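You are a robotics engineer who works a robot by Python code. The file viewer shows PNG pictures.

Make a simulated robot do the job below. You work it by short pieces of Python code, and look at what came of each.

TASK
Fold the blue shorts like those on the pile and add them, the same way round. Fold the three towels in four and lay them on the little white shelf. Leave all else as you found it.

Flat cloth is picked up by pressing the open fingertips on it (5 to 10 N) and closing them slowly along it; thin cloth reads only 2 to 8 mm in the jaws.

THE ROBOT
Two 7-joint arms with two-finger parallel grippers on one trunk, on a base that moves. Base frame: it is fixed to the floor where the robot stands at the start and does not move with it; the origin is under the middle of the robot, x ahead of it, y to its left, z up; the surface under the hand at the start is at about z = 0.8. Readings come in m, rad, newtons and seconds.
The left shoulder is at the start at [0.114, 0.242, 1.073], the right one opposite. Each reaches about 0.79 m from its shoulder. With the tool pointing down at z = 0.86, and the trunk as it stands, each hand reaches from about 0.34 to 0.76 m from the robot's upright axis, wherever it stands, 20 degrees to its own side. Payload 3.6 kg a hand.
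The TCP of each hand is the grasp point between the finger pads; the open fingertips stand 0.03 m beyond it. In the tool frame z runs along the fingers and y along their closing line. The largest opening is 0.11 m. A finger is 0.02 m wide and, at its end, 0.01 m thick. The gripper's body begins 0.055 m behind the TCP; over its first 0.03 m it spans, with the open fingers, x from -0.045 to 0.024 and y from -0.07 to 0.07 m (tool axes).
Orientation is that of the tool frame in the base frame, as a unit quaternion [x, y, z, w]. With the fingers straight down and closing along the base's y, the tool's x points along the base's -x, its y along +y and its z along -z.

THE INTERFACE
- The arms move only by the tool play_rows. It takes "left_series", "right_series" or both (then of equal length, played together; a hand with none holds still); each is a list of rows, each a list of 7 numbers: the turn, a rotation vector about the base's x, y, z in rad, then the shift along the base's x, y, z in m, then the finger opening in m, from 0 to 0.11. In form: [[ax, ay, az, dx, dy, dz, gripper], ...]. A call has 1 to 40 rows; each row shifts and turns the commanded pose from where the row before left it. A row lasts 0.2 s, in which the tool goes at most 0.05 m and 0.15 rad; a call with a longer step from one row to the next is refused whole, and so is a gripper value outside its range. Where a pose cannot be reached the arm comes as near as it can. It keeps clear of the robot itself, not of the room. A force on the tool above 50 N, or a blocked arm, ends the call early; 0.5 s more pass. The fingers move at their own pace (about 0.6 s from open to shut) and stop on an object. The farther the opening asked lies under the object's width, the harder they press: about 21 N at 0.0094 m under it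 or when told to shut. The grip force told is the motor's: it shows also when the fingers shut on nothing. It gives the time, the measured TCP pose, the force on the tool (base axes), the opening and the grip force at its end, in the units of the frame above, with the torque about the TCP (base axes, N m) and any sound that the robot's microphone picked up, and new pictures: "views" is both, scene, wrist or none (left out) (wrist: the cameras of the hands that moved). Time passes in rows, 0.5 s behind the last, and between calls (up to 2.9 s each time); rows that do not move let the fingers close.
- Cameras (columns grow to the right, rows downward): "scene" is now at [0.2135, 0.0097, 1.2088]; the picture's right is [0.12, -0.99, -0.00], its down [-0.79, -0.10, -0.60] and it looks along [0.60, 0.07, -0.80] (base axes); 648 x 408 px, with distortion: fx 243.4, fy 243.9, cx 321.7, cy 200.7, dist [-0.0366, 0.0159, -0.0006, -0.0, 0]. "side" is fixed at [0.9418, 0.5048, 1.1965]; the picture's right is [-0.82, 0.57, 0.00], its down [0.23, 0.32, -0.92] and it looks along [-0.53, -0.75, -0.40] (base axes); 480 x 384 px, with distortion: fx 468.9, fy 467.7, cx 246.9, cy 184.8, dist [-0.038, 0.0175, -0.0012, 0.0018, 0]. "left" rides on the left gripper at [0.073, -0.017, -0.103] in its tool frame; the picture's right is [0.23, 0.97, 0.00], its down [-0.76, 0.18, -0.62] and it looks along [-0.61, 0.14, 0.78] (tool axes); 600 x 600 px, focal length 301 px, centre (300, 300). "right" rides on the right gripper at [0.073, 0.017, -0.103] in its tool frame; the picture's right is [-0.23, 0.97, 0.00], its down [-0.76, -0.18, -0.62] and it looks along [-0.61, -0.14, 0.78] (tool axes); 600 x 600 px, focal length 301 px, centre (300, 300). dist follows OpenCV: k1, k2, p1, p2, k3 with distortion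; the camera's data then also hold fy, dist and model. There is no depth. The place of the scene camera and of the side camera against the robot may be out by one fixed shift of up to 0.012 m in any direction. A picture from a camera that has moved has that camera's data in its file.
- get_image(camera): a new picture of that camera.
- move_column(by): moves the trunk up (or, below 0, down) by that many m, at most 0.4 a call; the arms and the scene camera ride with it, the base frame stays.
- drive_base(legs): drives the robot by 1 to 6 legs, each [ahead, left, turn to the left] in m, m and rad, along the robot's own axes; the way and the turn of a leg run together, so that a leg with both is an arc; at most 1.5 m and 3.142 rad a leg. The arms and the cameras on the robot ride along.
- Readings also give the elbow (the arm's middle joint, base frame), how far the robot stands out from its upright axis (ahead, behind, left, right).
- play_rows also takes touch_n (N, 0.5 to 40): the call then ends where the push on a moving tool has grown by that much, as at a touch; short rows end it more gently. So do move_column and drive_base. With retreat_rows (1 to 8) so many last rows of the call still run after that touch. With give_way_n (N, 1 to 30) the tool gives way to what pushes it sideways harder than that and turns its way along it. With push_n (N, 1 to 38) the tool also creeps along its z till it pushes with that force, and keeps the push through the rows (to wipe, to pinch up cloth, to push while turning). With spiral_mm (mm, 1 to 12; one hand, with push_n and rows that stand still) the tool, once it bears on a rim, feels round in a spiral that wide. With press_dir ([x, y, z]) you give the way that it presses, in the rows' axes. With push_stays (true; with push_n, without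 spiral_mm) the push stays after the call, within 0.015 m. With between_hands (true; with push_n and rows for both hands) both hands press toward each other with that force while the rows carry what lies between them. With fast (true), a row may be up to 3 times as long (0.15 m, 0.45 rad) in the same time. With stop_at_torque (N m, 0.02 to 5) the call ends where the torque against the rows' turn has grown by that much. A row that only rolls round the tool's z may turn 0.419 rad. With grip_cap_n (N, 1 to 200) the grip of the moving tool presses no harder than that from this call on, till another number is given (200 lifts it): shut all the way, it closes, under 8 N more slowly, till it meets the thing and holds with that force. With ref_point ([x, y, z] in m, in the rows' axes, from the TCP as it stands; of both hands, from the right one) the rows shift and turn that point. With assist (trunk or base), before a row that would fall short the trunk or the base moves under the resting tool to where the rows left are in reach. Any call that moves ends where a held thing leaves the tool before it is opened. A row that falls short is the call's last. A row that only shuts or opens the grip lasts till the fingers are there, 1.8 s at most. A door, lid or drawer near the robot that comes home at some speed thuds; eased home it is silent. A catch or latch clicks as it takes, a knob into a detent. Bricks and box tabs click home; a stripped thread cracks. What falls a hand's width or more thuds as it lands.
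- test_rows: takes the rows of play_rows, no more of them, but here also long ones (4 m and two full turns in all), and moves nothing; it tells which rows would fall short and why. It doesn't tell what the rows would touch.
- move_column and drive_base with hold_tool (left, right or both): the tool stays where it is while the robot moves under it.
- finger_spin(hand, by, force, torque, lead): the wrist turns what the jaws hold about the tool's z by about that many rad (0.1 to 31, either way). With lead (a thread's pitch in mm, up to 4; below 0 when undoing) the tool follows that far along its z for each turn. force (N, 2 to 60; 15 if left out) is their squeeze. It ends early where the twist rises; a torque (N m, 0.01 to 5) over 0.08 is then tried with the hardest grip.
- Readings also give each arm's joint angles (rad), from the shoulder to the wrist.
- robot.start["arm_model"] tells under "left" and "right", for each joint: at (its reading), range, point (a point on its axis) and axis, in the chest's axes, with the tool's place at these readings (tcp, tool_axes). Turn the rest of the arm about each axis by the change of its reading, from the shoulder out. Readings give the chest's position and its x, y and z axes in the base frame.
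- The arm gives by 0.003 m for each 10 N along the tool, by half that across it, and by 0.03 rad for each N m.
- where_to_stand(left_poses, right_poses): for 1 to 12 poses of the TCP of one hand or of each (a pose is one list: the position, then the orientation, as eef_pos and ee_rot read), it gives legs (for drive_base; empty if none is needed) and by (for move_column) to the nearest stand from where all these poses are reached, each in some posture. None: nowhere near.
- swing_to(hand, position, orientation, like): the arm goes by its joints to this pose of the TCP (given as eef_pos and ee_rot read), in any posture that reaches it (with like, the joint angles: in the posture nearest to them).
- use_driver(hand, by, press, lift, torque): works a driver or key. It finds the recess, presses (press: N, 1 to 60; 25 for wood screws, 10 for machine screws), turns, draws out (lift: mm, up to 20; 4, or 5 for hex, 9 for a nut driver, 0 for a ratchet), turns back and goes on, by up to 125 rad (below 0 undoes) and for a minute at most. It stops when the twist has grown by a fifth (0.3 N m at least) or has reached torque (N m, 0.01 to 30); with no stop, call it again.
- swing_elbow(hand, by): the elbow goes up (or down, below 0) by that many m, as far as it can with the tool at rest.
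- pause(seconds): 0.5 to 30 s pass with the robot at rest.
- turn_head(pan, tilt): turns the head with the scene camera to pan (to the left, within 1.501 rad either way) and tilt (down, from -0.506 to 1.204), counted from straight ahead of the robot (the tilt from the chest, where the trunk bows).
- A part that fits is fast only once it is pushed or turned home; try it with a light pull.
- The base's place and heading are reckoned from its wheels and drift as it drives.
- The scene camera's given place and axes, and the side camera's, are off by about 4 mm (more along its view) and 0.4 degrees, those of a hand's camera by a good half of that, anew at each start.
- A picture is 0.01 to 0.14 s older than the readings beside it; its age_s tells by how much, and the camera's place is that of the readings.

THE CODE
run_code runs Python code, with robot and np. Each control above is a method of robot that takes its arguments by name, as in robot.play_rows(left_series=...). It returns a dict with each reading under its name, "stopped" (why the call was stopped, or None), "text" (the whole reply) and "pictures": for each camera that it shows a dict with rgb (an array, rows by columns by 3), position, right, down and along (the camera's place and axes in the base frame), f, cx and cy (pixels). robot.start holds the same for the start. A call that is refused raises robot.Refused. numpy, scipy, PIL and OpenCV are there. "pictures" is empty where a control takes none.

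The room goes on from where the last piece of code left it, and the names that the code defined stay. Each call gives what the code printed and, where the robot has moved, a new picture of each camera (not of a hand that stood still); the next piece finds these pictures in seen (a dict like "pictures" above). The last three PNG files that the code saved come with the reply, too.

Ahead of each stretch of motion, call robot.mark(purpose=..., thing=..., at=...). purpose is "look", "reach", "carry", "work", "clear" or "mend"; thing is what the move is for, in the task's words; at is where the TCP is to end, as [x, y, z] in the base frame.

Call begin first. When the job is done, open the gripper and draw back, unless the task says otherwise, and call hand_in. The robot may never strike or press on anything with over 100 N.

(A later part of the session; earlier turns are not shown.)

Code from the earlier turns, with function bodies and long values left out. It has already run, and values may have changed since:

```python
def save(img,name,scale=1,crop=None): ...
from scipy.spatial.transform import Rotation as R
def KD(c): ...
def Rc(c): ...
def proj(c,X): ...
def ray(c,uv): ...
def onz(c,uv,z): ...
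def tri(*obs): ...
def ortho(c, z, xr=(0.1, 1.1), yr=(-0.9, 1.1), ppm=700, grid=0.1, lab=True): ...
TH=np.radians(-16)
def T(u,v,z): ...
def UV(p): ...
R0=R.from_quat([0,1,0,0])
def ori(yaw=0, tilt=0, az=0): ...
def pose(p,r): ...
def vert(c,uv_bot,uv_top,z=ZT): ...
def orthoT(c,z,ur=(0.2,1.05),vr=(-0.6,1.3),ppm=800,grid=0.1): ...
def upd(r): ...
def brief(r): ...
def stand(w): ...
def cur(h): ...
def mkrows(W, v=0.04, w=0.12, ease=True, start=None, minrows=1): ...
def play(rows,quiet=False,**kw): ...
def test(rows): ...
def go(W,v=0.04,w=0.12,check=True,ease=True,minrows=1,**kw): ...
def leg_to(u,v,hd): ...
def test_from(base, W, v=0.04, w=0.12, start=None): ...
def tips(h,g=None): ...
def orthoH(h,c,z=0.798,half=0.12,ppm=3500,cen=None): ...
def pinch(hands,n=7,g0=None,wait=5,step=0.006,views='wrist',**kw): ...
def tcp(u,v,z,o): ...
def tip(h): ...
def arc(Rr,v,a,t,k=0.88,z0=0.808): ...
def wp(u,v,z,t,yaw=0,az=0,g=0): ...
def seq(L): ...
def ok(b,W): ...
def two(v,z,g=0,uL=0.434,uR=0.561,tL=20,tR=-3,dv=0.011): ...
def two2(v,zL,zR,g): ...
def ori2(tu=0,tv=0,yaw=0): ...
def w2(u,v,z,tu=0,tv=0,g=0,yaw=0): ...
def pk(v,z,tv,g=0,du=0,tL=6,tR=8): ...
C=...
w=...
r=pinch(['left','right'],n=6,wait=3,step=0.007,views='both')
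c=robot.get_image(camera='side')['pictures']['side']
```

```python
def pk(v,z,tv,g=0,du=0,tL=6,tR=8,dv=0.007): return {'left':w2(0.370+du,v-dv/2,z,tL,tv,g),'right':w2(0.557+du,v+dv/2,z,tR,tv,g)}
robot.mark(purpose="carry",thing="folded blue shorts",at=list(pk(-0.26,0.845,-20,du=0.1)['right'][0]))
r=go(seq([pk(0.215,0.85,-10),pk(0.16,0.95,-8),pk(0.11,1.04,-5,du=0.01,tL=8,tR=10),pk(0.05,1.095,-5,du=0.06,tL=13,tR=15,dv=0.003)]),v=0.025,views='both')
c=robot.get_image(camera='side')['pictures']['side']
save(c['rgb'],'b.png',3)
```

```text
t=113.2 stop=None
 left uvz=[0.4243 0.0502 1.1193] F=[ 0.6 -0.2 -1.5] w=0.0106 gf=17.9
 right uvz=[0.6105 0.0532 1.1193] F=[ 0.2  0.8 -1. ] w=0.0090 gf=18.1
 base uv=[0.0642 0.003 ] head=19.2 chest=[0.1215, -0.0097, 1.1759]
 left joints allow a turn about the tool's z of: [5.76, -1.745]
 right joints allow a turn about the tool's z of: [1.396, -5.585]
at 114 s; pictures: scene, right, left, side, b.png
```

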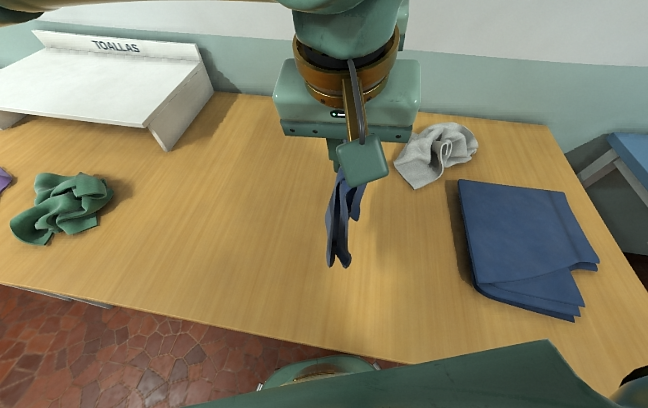

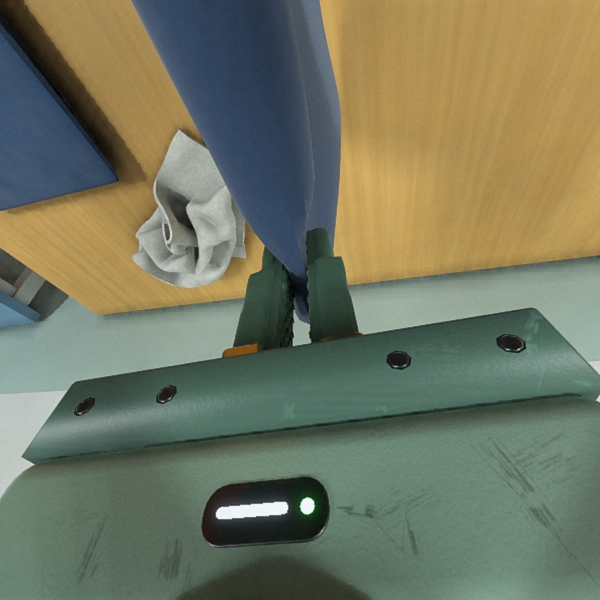

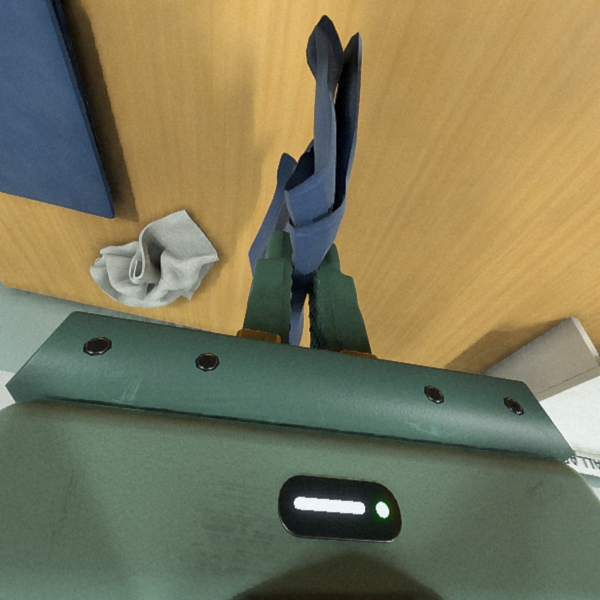

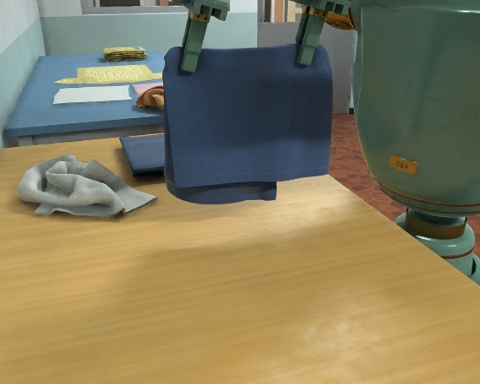

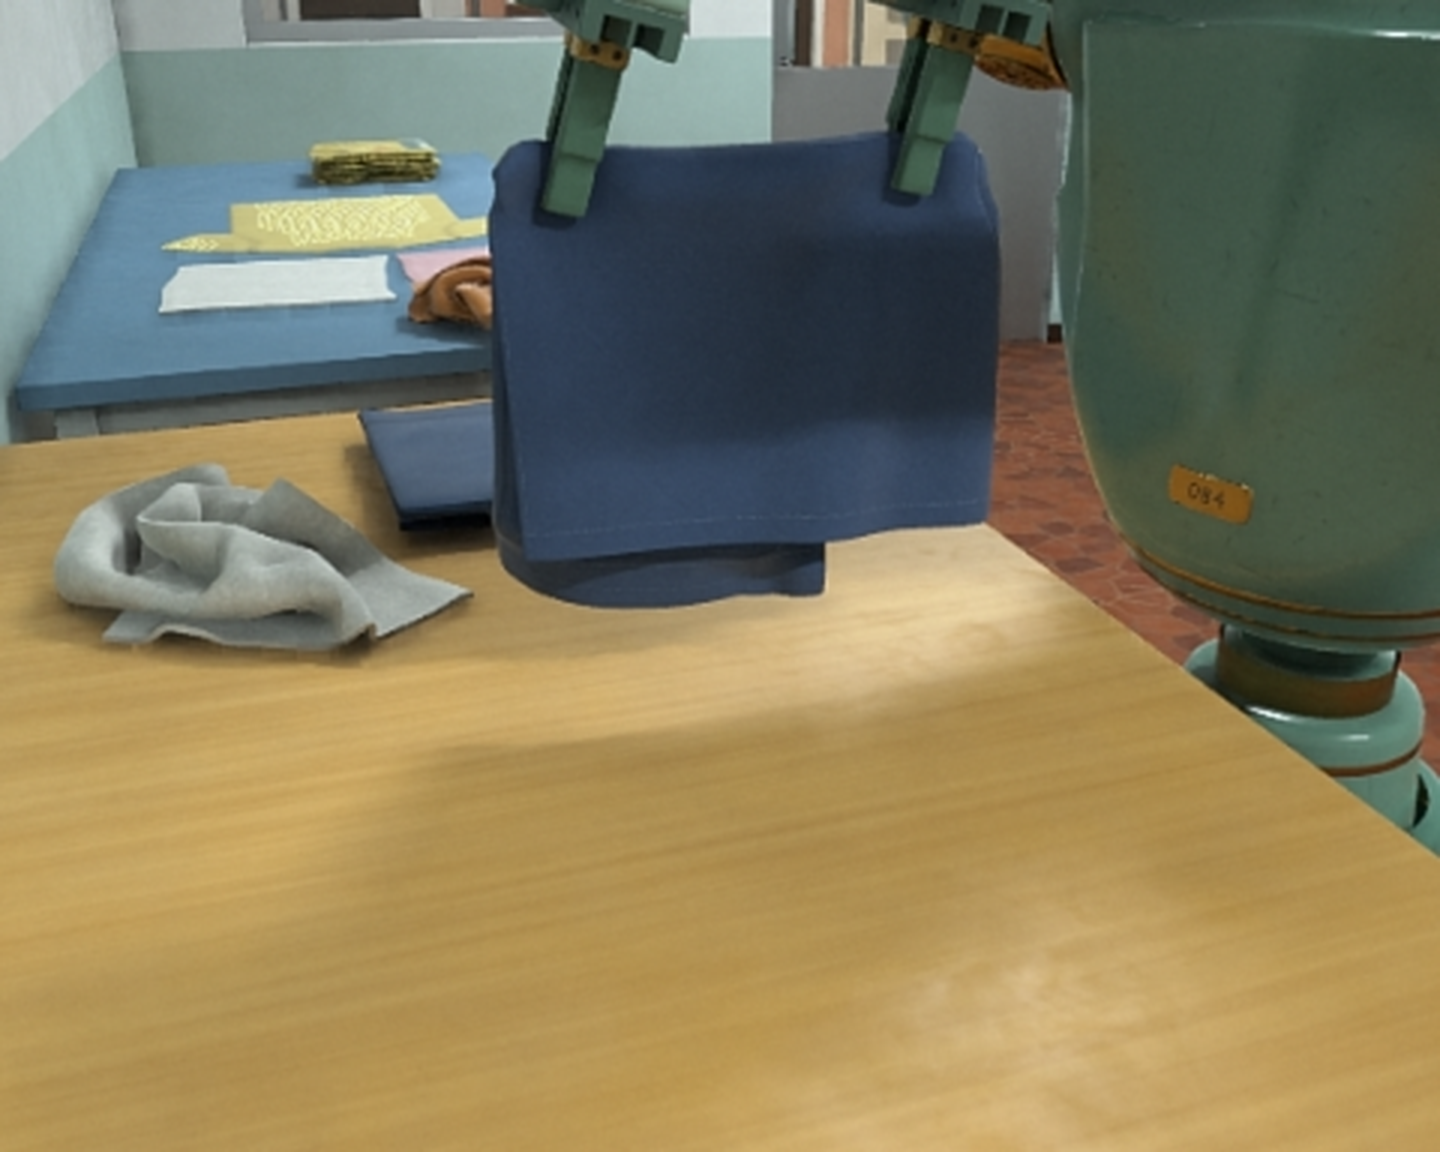

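```python
def onv(c,uv,v):
    d=UV(ray(c,uv)); o=UV(c['position']); return o+d*(v-o[1])/d[1]
def onu(c,uv,u):
    d=UV(ray(c,uv)); o=UV(c['position']); return o+d*(u-o[0])/d[0]
for uv in [(620,607),(824,594),(527,558),(988,522),(494,175),(498,560)]: print(onv(c,(uv[0]/3,uv[1]/3),0.048))
X,e=tri((seen['right'],(118,178)),(seen['left'],(114,216)),(seen['scene'],(458,181))); print(UV(X),e)
def pk2(v,z,tv,g=0,du=0.1): return pk(v,z,tv,g,du,tL=15,tR=17,dv=0.0)
C=seq([pk2(-0.50,1.085,-8),pk2(-0.39,0.97,-18),pk2(-0.27,0.85,-28),pk2(-0.21,0.9,-25)])
for b in [(0.06,-0.345,13),(0.07,-0.36,13),(0.07,-0.37,15),(0.06,-0.39,18),(0.08,-0.36,12),(0.08,-0.34,10)]: print(b,test_from(b,C)[:200])
```

```text
[0.599  0.048  0.8573]
[0.4754 0.048  0.8468]
[0.6496 0.048  0.8945]
[0.3695 0.048  0.8789]
[0.6537 0.048  1.0975]
[0.6653 0.048  0.8955]
[ 0.6856 -0.2341  0.8304] [0.002669345625072635, 0.00784403606700247, 0.00527926044684595]
(0.06, -0.345, 13) every row is in reach
(0.07, -0.36, 13) right hand would fall short: row 16 (row 16: joint 2 at its end (1 is at the shoulder); short by 0.02 m and 0.0 rad; no clear posture reaches the last pose from here; it does with the base 0.071 m ahe
(0.07, -0.37, 15) right hand would fall short: row 16 (row 16: joint 2 at its end (1 is at the shoulder); short by 0.017 m and 0.0 rad; no clear posture reaches the last pose from here; it does with the base 0.071 m ah
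(0.06, -0.39, 18) right hand would fall short: row 15, 16 (row 15: joint 2 at its end (1 is at the shoulder); short by 0.02 m and 0.017 rad; the last pose is in reach with the trunk moved by -0.2 m; with assist the rob
(0.08, -0.36, 12) right hand would fall short: row 15, 16 (row 15: joint 2 at its end (1 is at the shoulder); short by 0.004 m and 0.0 rad; no clear posture reaches the last pose from here; it does with the base 0.071 
(0.08, -0.34, 10) right hand would fall short: row 16 (row 16: joint 2 at its end (1 is at the shoulder); short by 0.005 m and 0.0 rad; no clear posture reaches the last pose from here; it does with the base 0.071 m ah
at 116 s; pictures: scene, side
```

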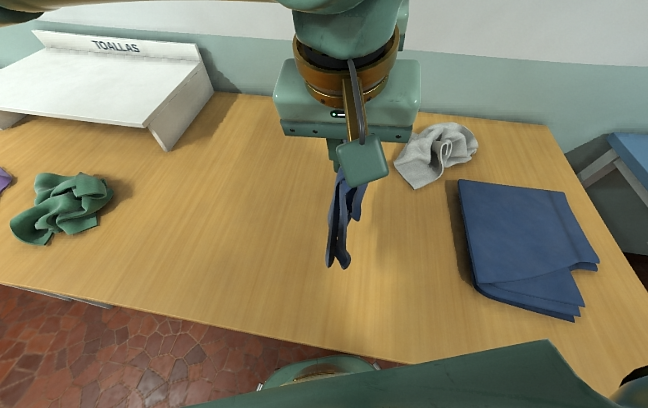

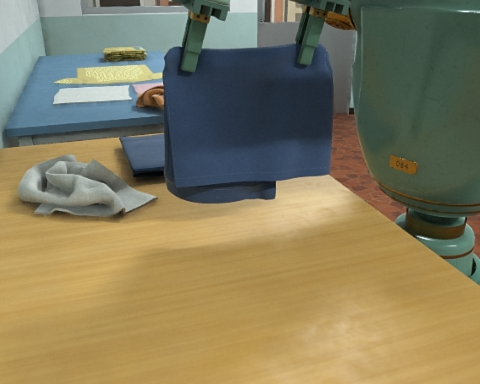

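```python
r=brief(robot.drive_base(legs=[leg_to(0.06,-0.34,13)]))
S=r['pictures']['scene']
save(orthoT(S,0.82,(0.3,0.8),(-0.65,-0.1),2000,0.05),'a.png')
cr=robot.get_image(camera='right')['pictures']['right']; cl=robot.get_image(camera='left')['pictures']['left']
save(orthoT(cl,0.826,(0.3,0.8),(-0.65,-0.1),2000,0.05),'b.png')
save(orthoT(cr,0.826,(0.3,0.8),(-0.65,-0.1),2000,0.05),'c.png')
```

```text
t=119.1 stop=None
 left uvz=[ 0.425  -0.3321  1.1192] F=[ 0.8  0.5 -1.9] w=0.0106 gf=18.3
 right uvz=[ 0.6107 -0.3474  1.1195] F=[-0.1  0.7 -0.9] w=0.0090 gf=17.8
 base uv=[ 0.0634 -0.3417] head=13.1 chest=[0.0241, -0.3484, 1.176]
at 121 s; pictures: scene, right, left, side, a.png, b.png, c.png
```

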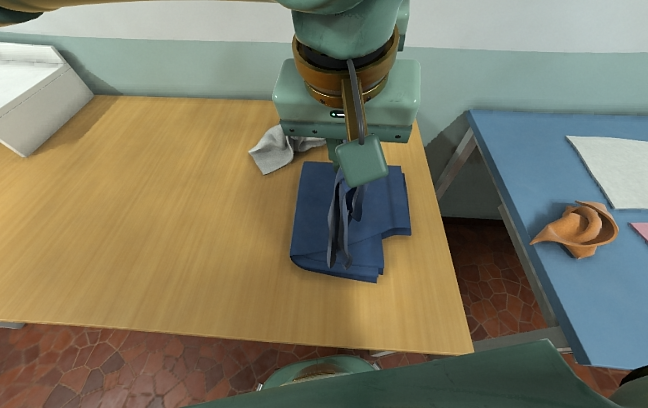

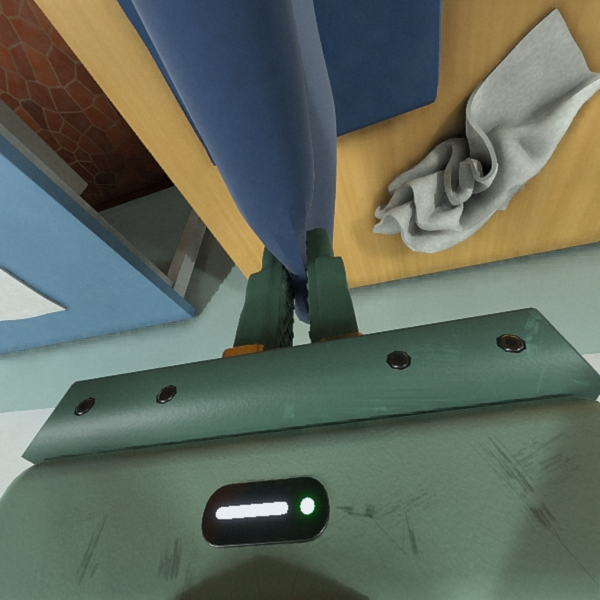

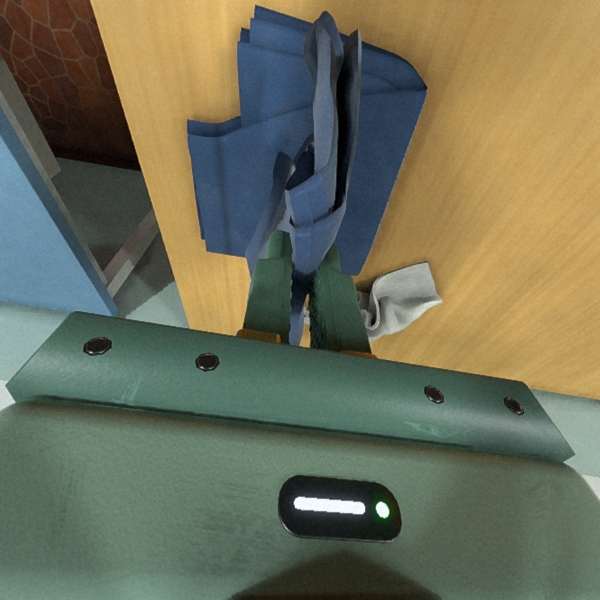

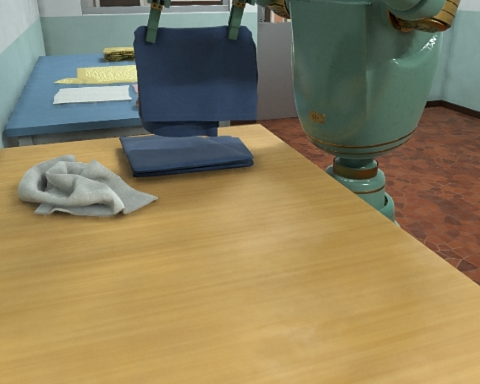

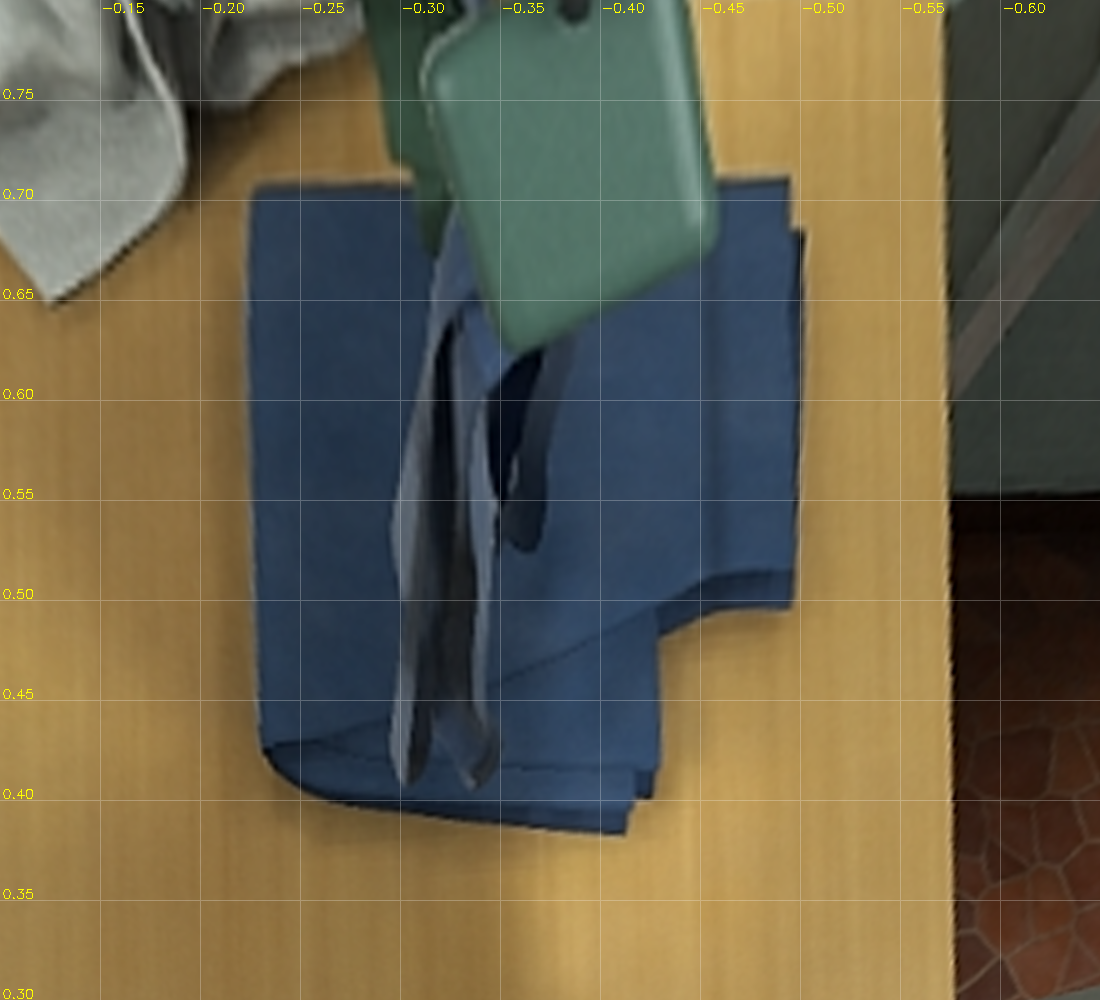

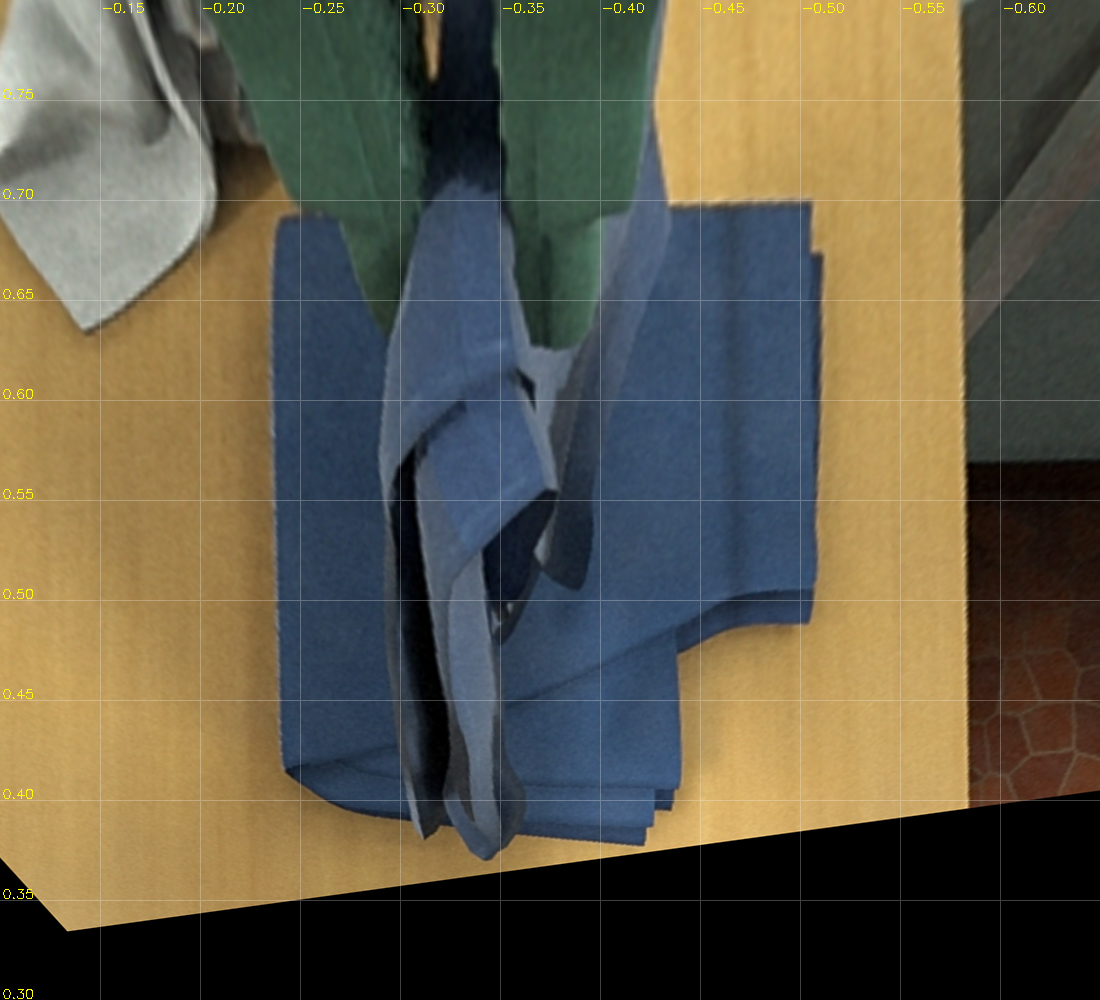

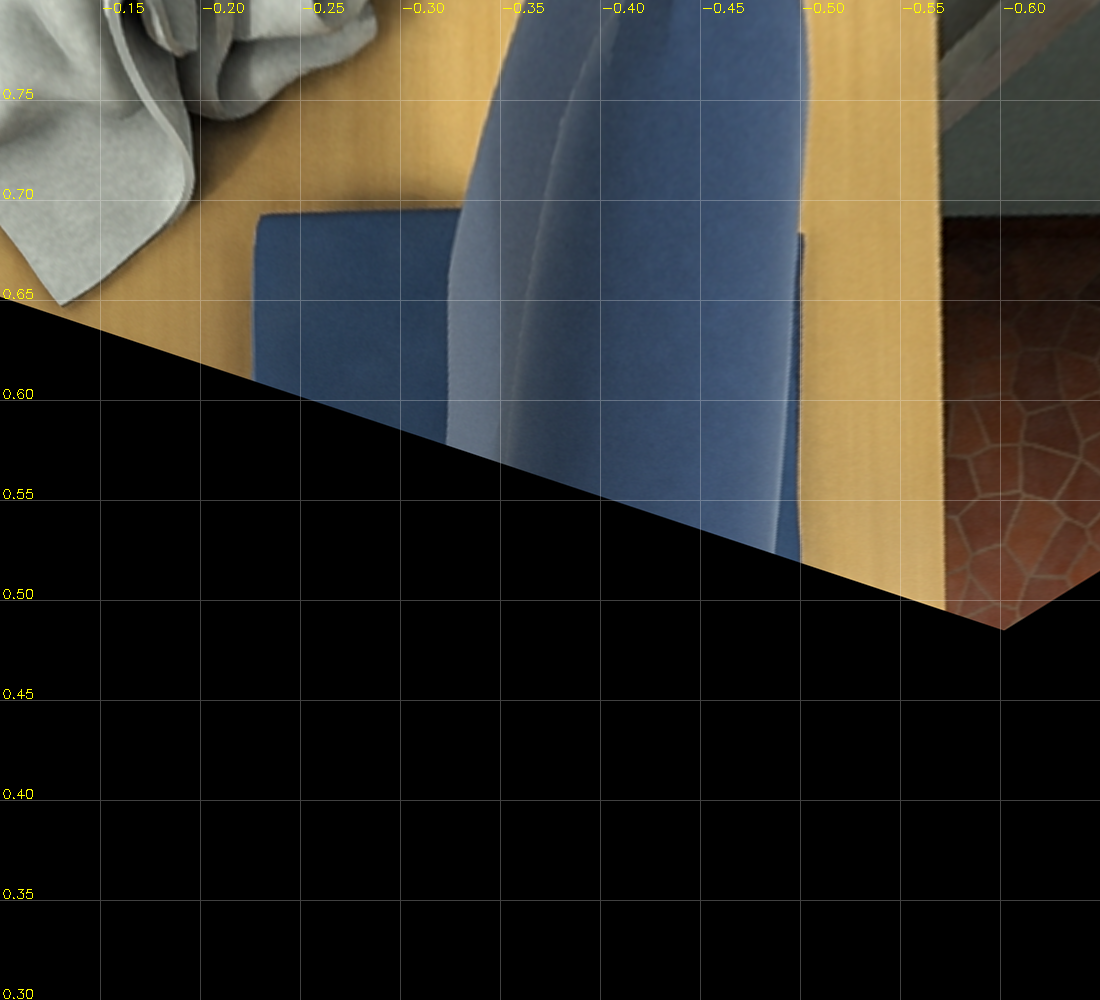

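```python
def pk2(v,z,tv,g=0,du=0.095): return pk(v,z,tv,g,du,tL=15,tR=17,dv=0.002)
robot.mark(purpose="carry",thing="folded blue shorts",at=list(pk2(-0.262,0.848,-28)['right'][0]))
r=go(seq([pk2(-0.44,1.10,-6),pk2(-0.485,1.085,-8)]),v=0.02,quiet=True)
r=go(seq([pk2(-0.478,1.068,-9),pk2(-0.44,1.04,-12),pk2(-0.385,0.985,-17)]),v=0.02,views='both')
c=robot.get_image(camera='side')['pictures']['side']
save(c['rgb'],'a.png',7,(90,40,300,200))
```

```text
t=127.5 stop=None
 left uvz=[ 0.4576 -0.3782  1.0105] F=[ 0.9  0.2 -1. ] w=0.0105 gf=17.8
 right uvz=[ 0.6442 -0.376   1.0109] F=[0.  0.5 0. ] w=0.0090 gf=17.9
 base uv=[ 0.0633 -0.3417] head=13.1 chest=[0.0236, -0.3494, 1.1767]
 left joints allow a turn about the tool's z of: [5.236, -0.873]
 right joints allow a turn about the tool's z of: [1.396, -5.411]
at 128 s; pictures: scene, right, left, side, a.png
```

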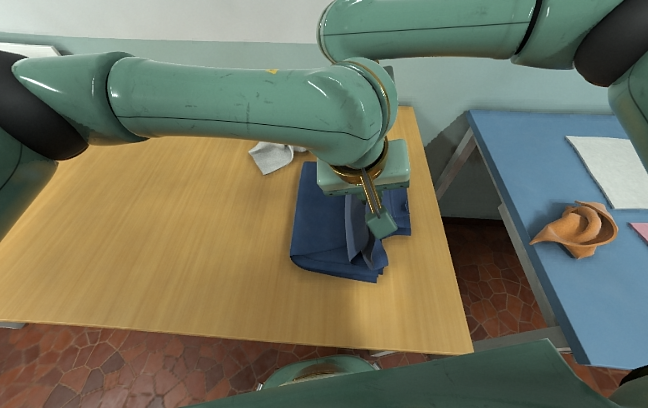

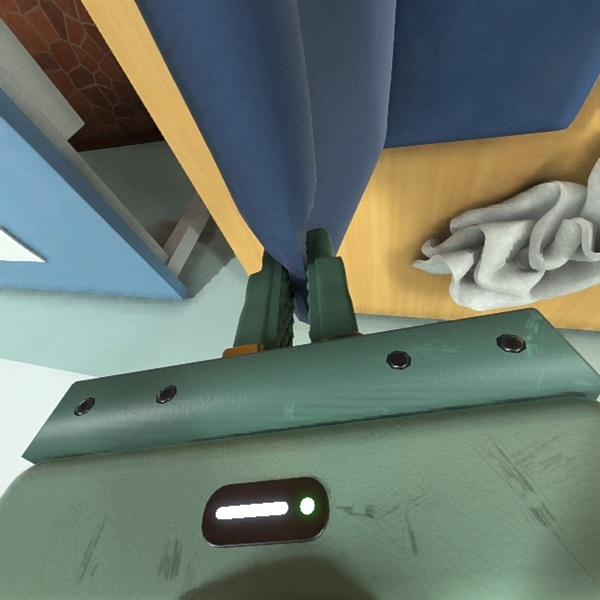

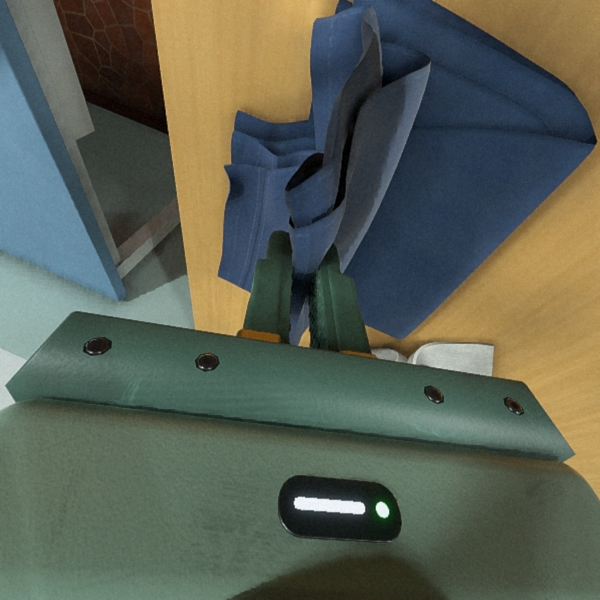

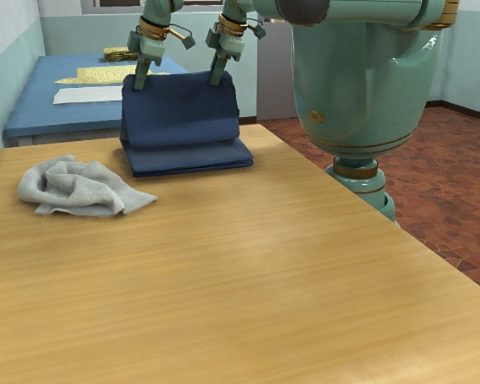

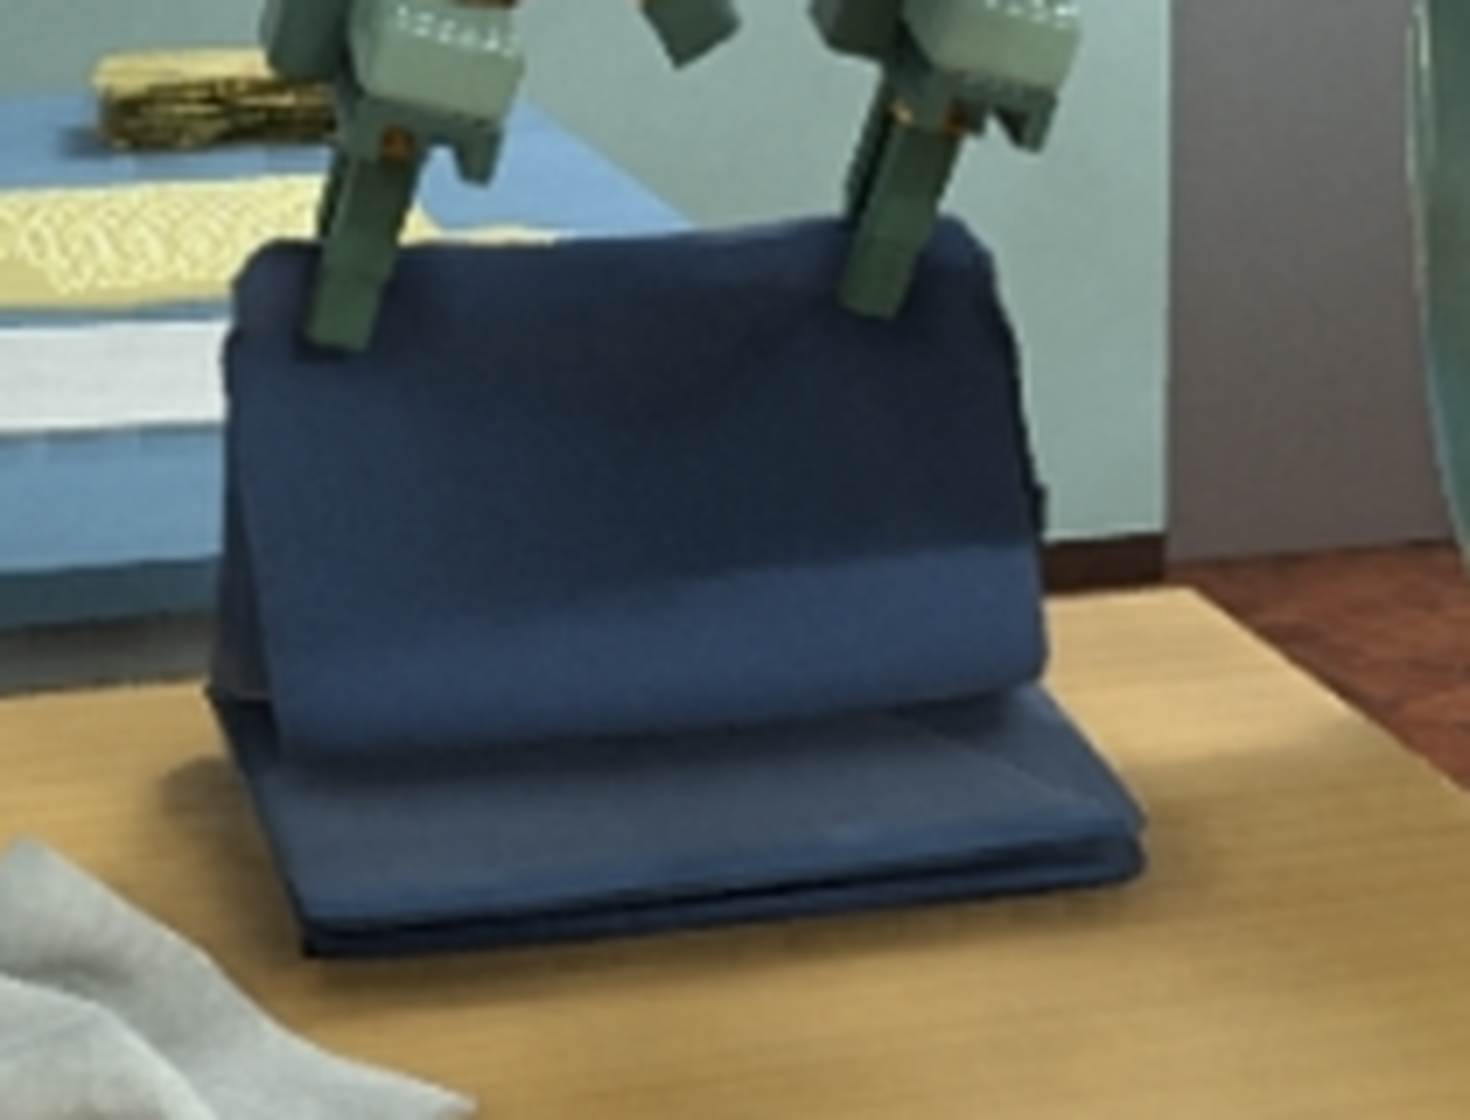

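```python
r=go(seq([pk2(-0.33,0.935,-22),pk2(-0.285,0.885,-27),pk2(-0.258,0.850,-30)]),v=0.018,views='both')
c=robot.get_image(camera='side')['pictures']['side']
save(c['rgb'],'a.png',7,(90,40,300,200))
save(orthoT(r['pictures']['scene'],0.835,(0.3,0.8),(-0.65,-0.1),2000,0.05),'b.png')
```

```text
t=130.8 stop=None
 left uvz=[ 0.4575 -0.2459  0.8757] F=[ 0.3 -1.1  4.5] w=0.0104 gf=16.9
 right uvz=[ 0.6428 -0.2435  0.8747] F=[-0.5  0.2  4.6] w=0.0090 gf=18.1
 base uv=[ 0.0634 -0.3418] head=13.1 chest=[0.0227, -0.3493, 1.1769]
 left joints allow a turn about the tool's z of: [5.934, -1.396]
 right joints allow a turn about the tool's z of: [1.222, -4.712]
at 131 s; pictures: scene, right, left, side, a.png, b.png
```

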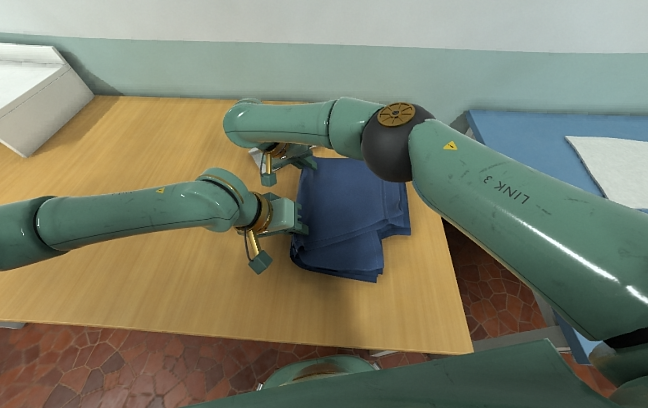

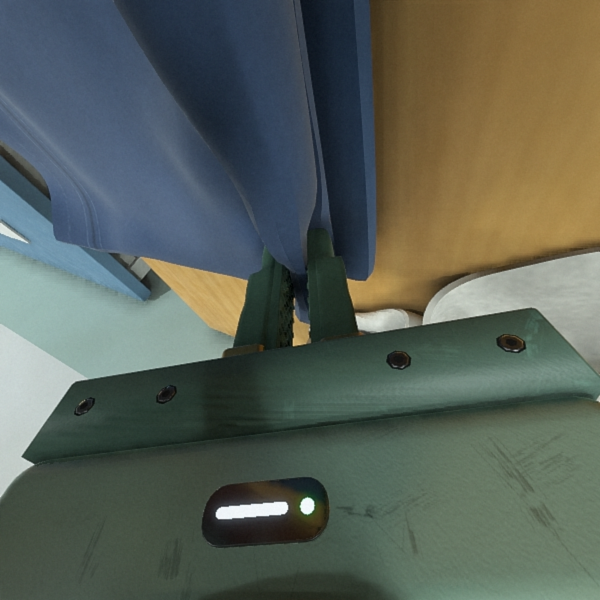

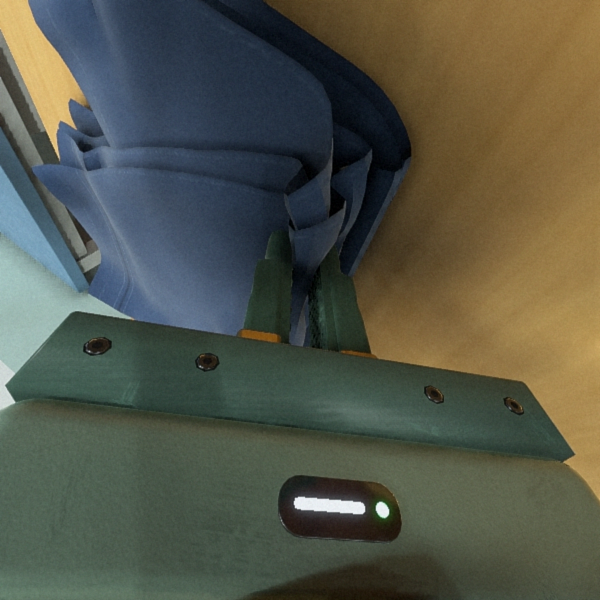

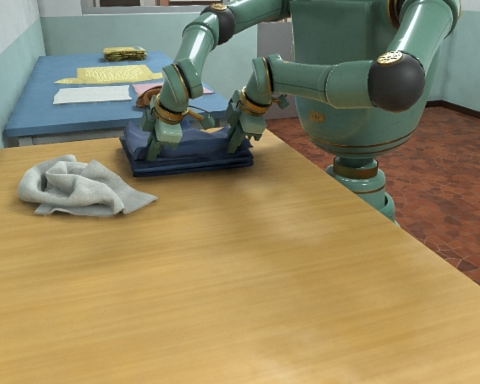

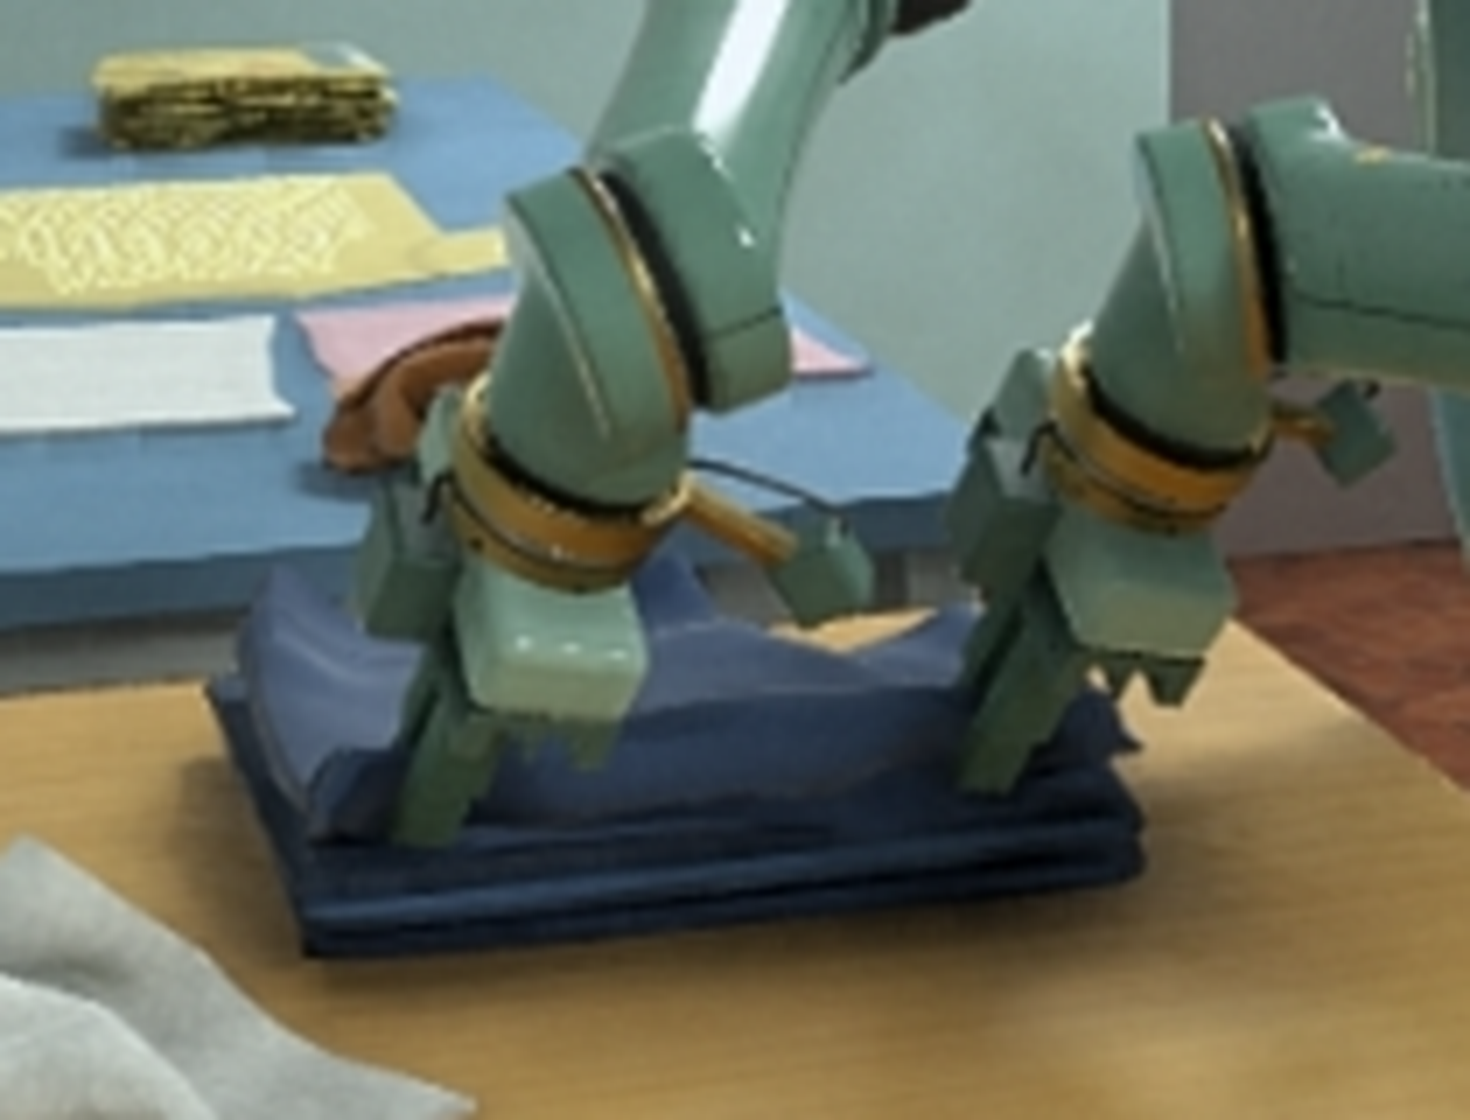

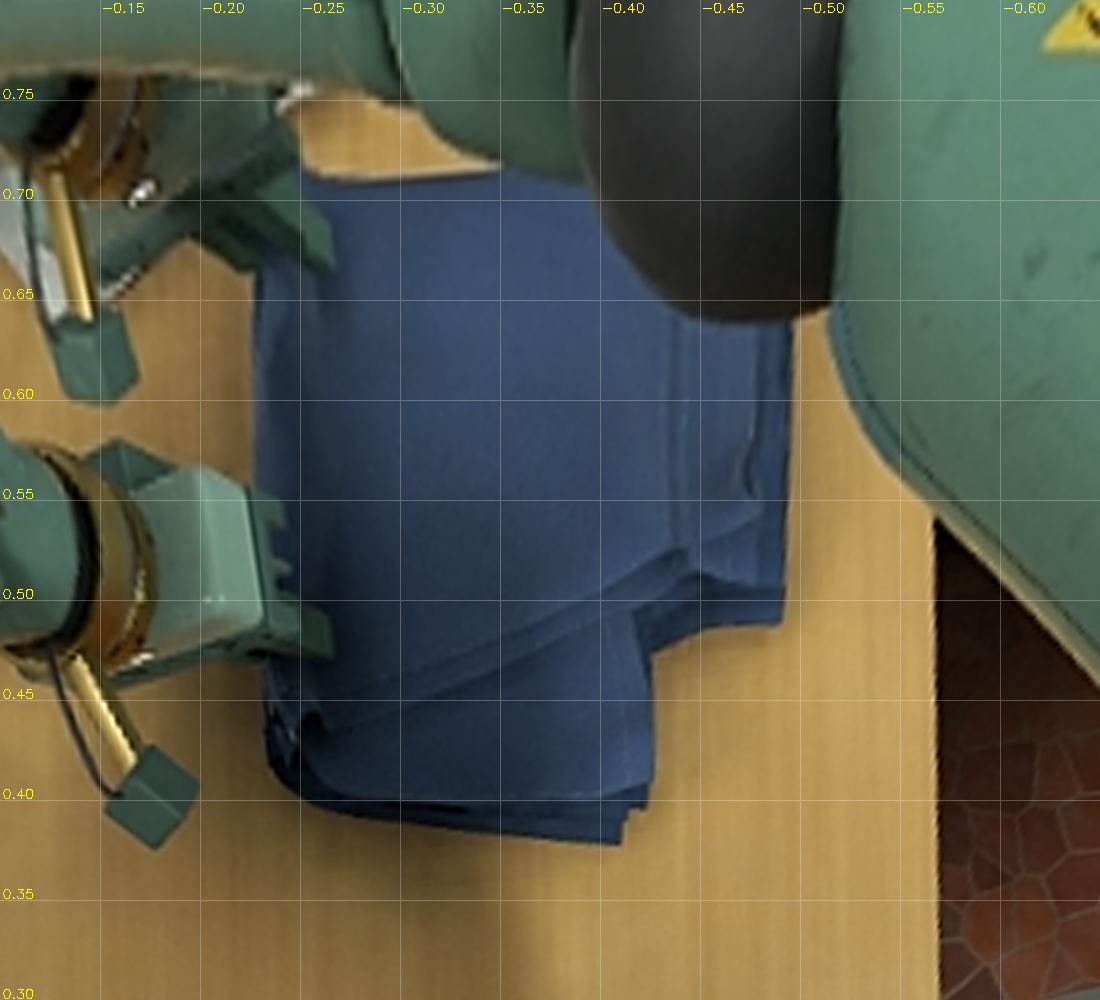

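```python
robot.mark(purpose="clear",thing="folded blue shorts",at=list(pk2(-0.19,0.93,-8,0.05)['right'][0]))
W=seq([pk2(-0.262,0.860,-28,0.035),pk2(-0.235,0.860,-22,0.035),pk2(-0.195,0.862,-14,0.035),pk2(-0.18,0.885,-8,0.04),pk2(-0.20,0.96,0,0.05)])
r=go({h:W[h][:1] for h in W},v=0.003,minrows=4,quiet=True)
r=go({h:W[h][1:] for h in W},v=0.018,views='both')
c=robot.get_image(camera='side')['pictures']['side']
save(c['rgb'],'a.png',7,(90,40,300,200))
save(orthoT(r['pictures']['scene'],0.845,(0.3,0.8),(-0.65,-0.1),2000,0.05),'b.png')
```

```text
t=134.8 stop=None
 left uvz=[ 0.4574 -0.2003  0.9869] F=[ 0.3  0.3 -0.2] w=0.0487 gf=0.0
 right uvz=[ 0.6434 -0.1988  0.9881] F=[ 0.3  0.4 -0.2] w=0.0503 gf=0.0
 base uv=[ 0.0633 -0.3417] head=13.1 chest=[0.0241, -0.3489, 1.1756]
 left joints allow a turn about the tool's z of: [5.411, -1.047]
 right joints allow a turn about the tool's z of: [1.396, -4.887]
at 135 s; pictures: scene, right, left, side, a.png, b.png
```

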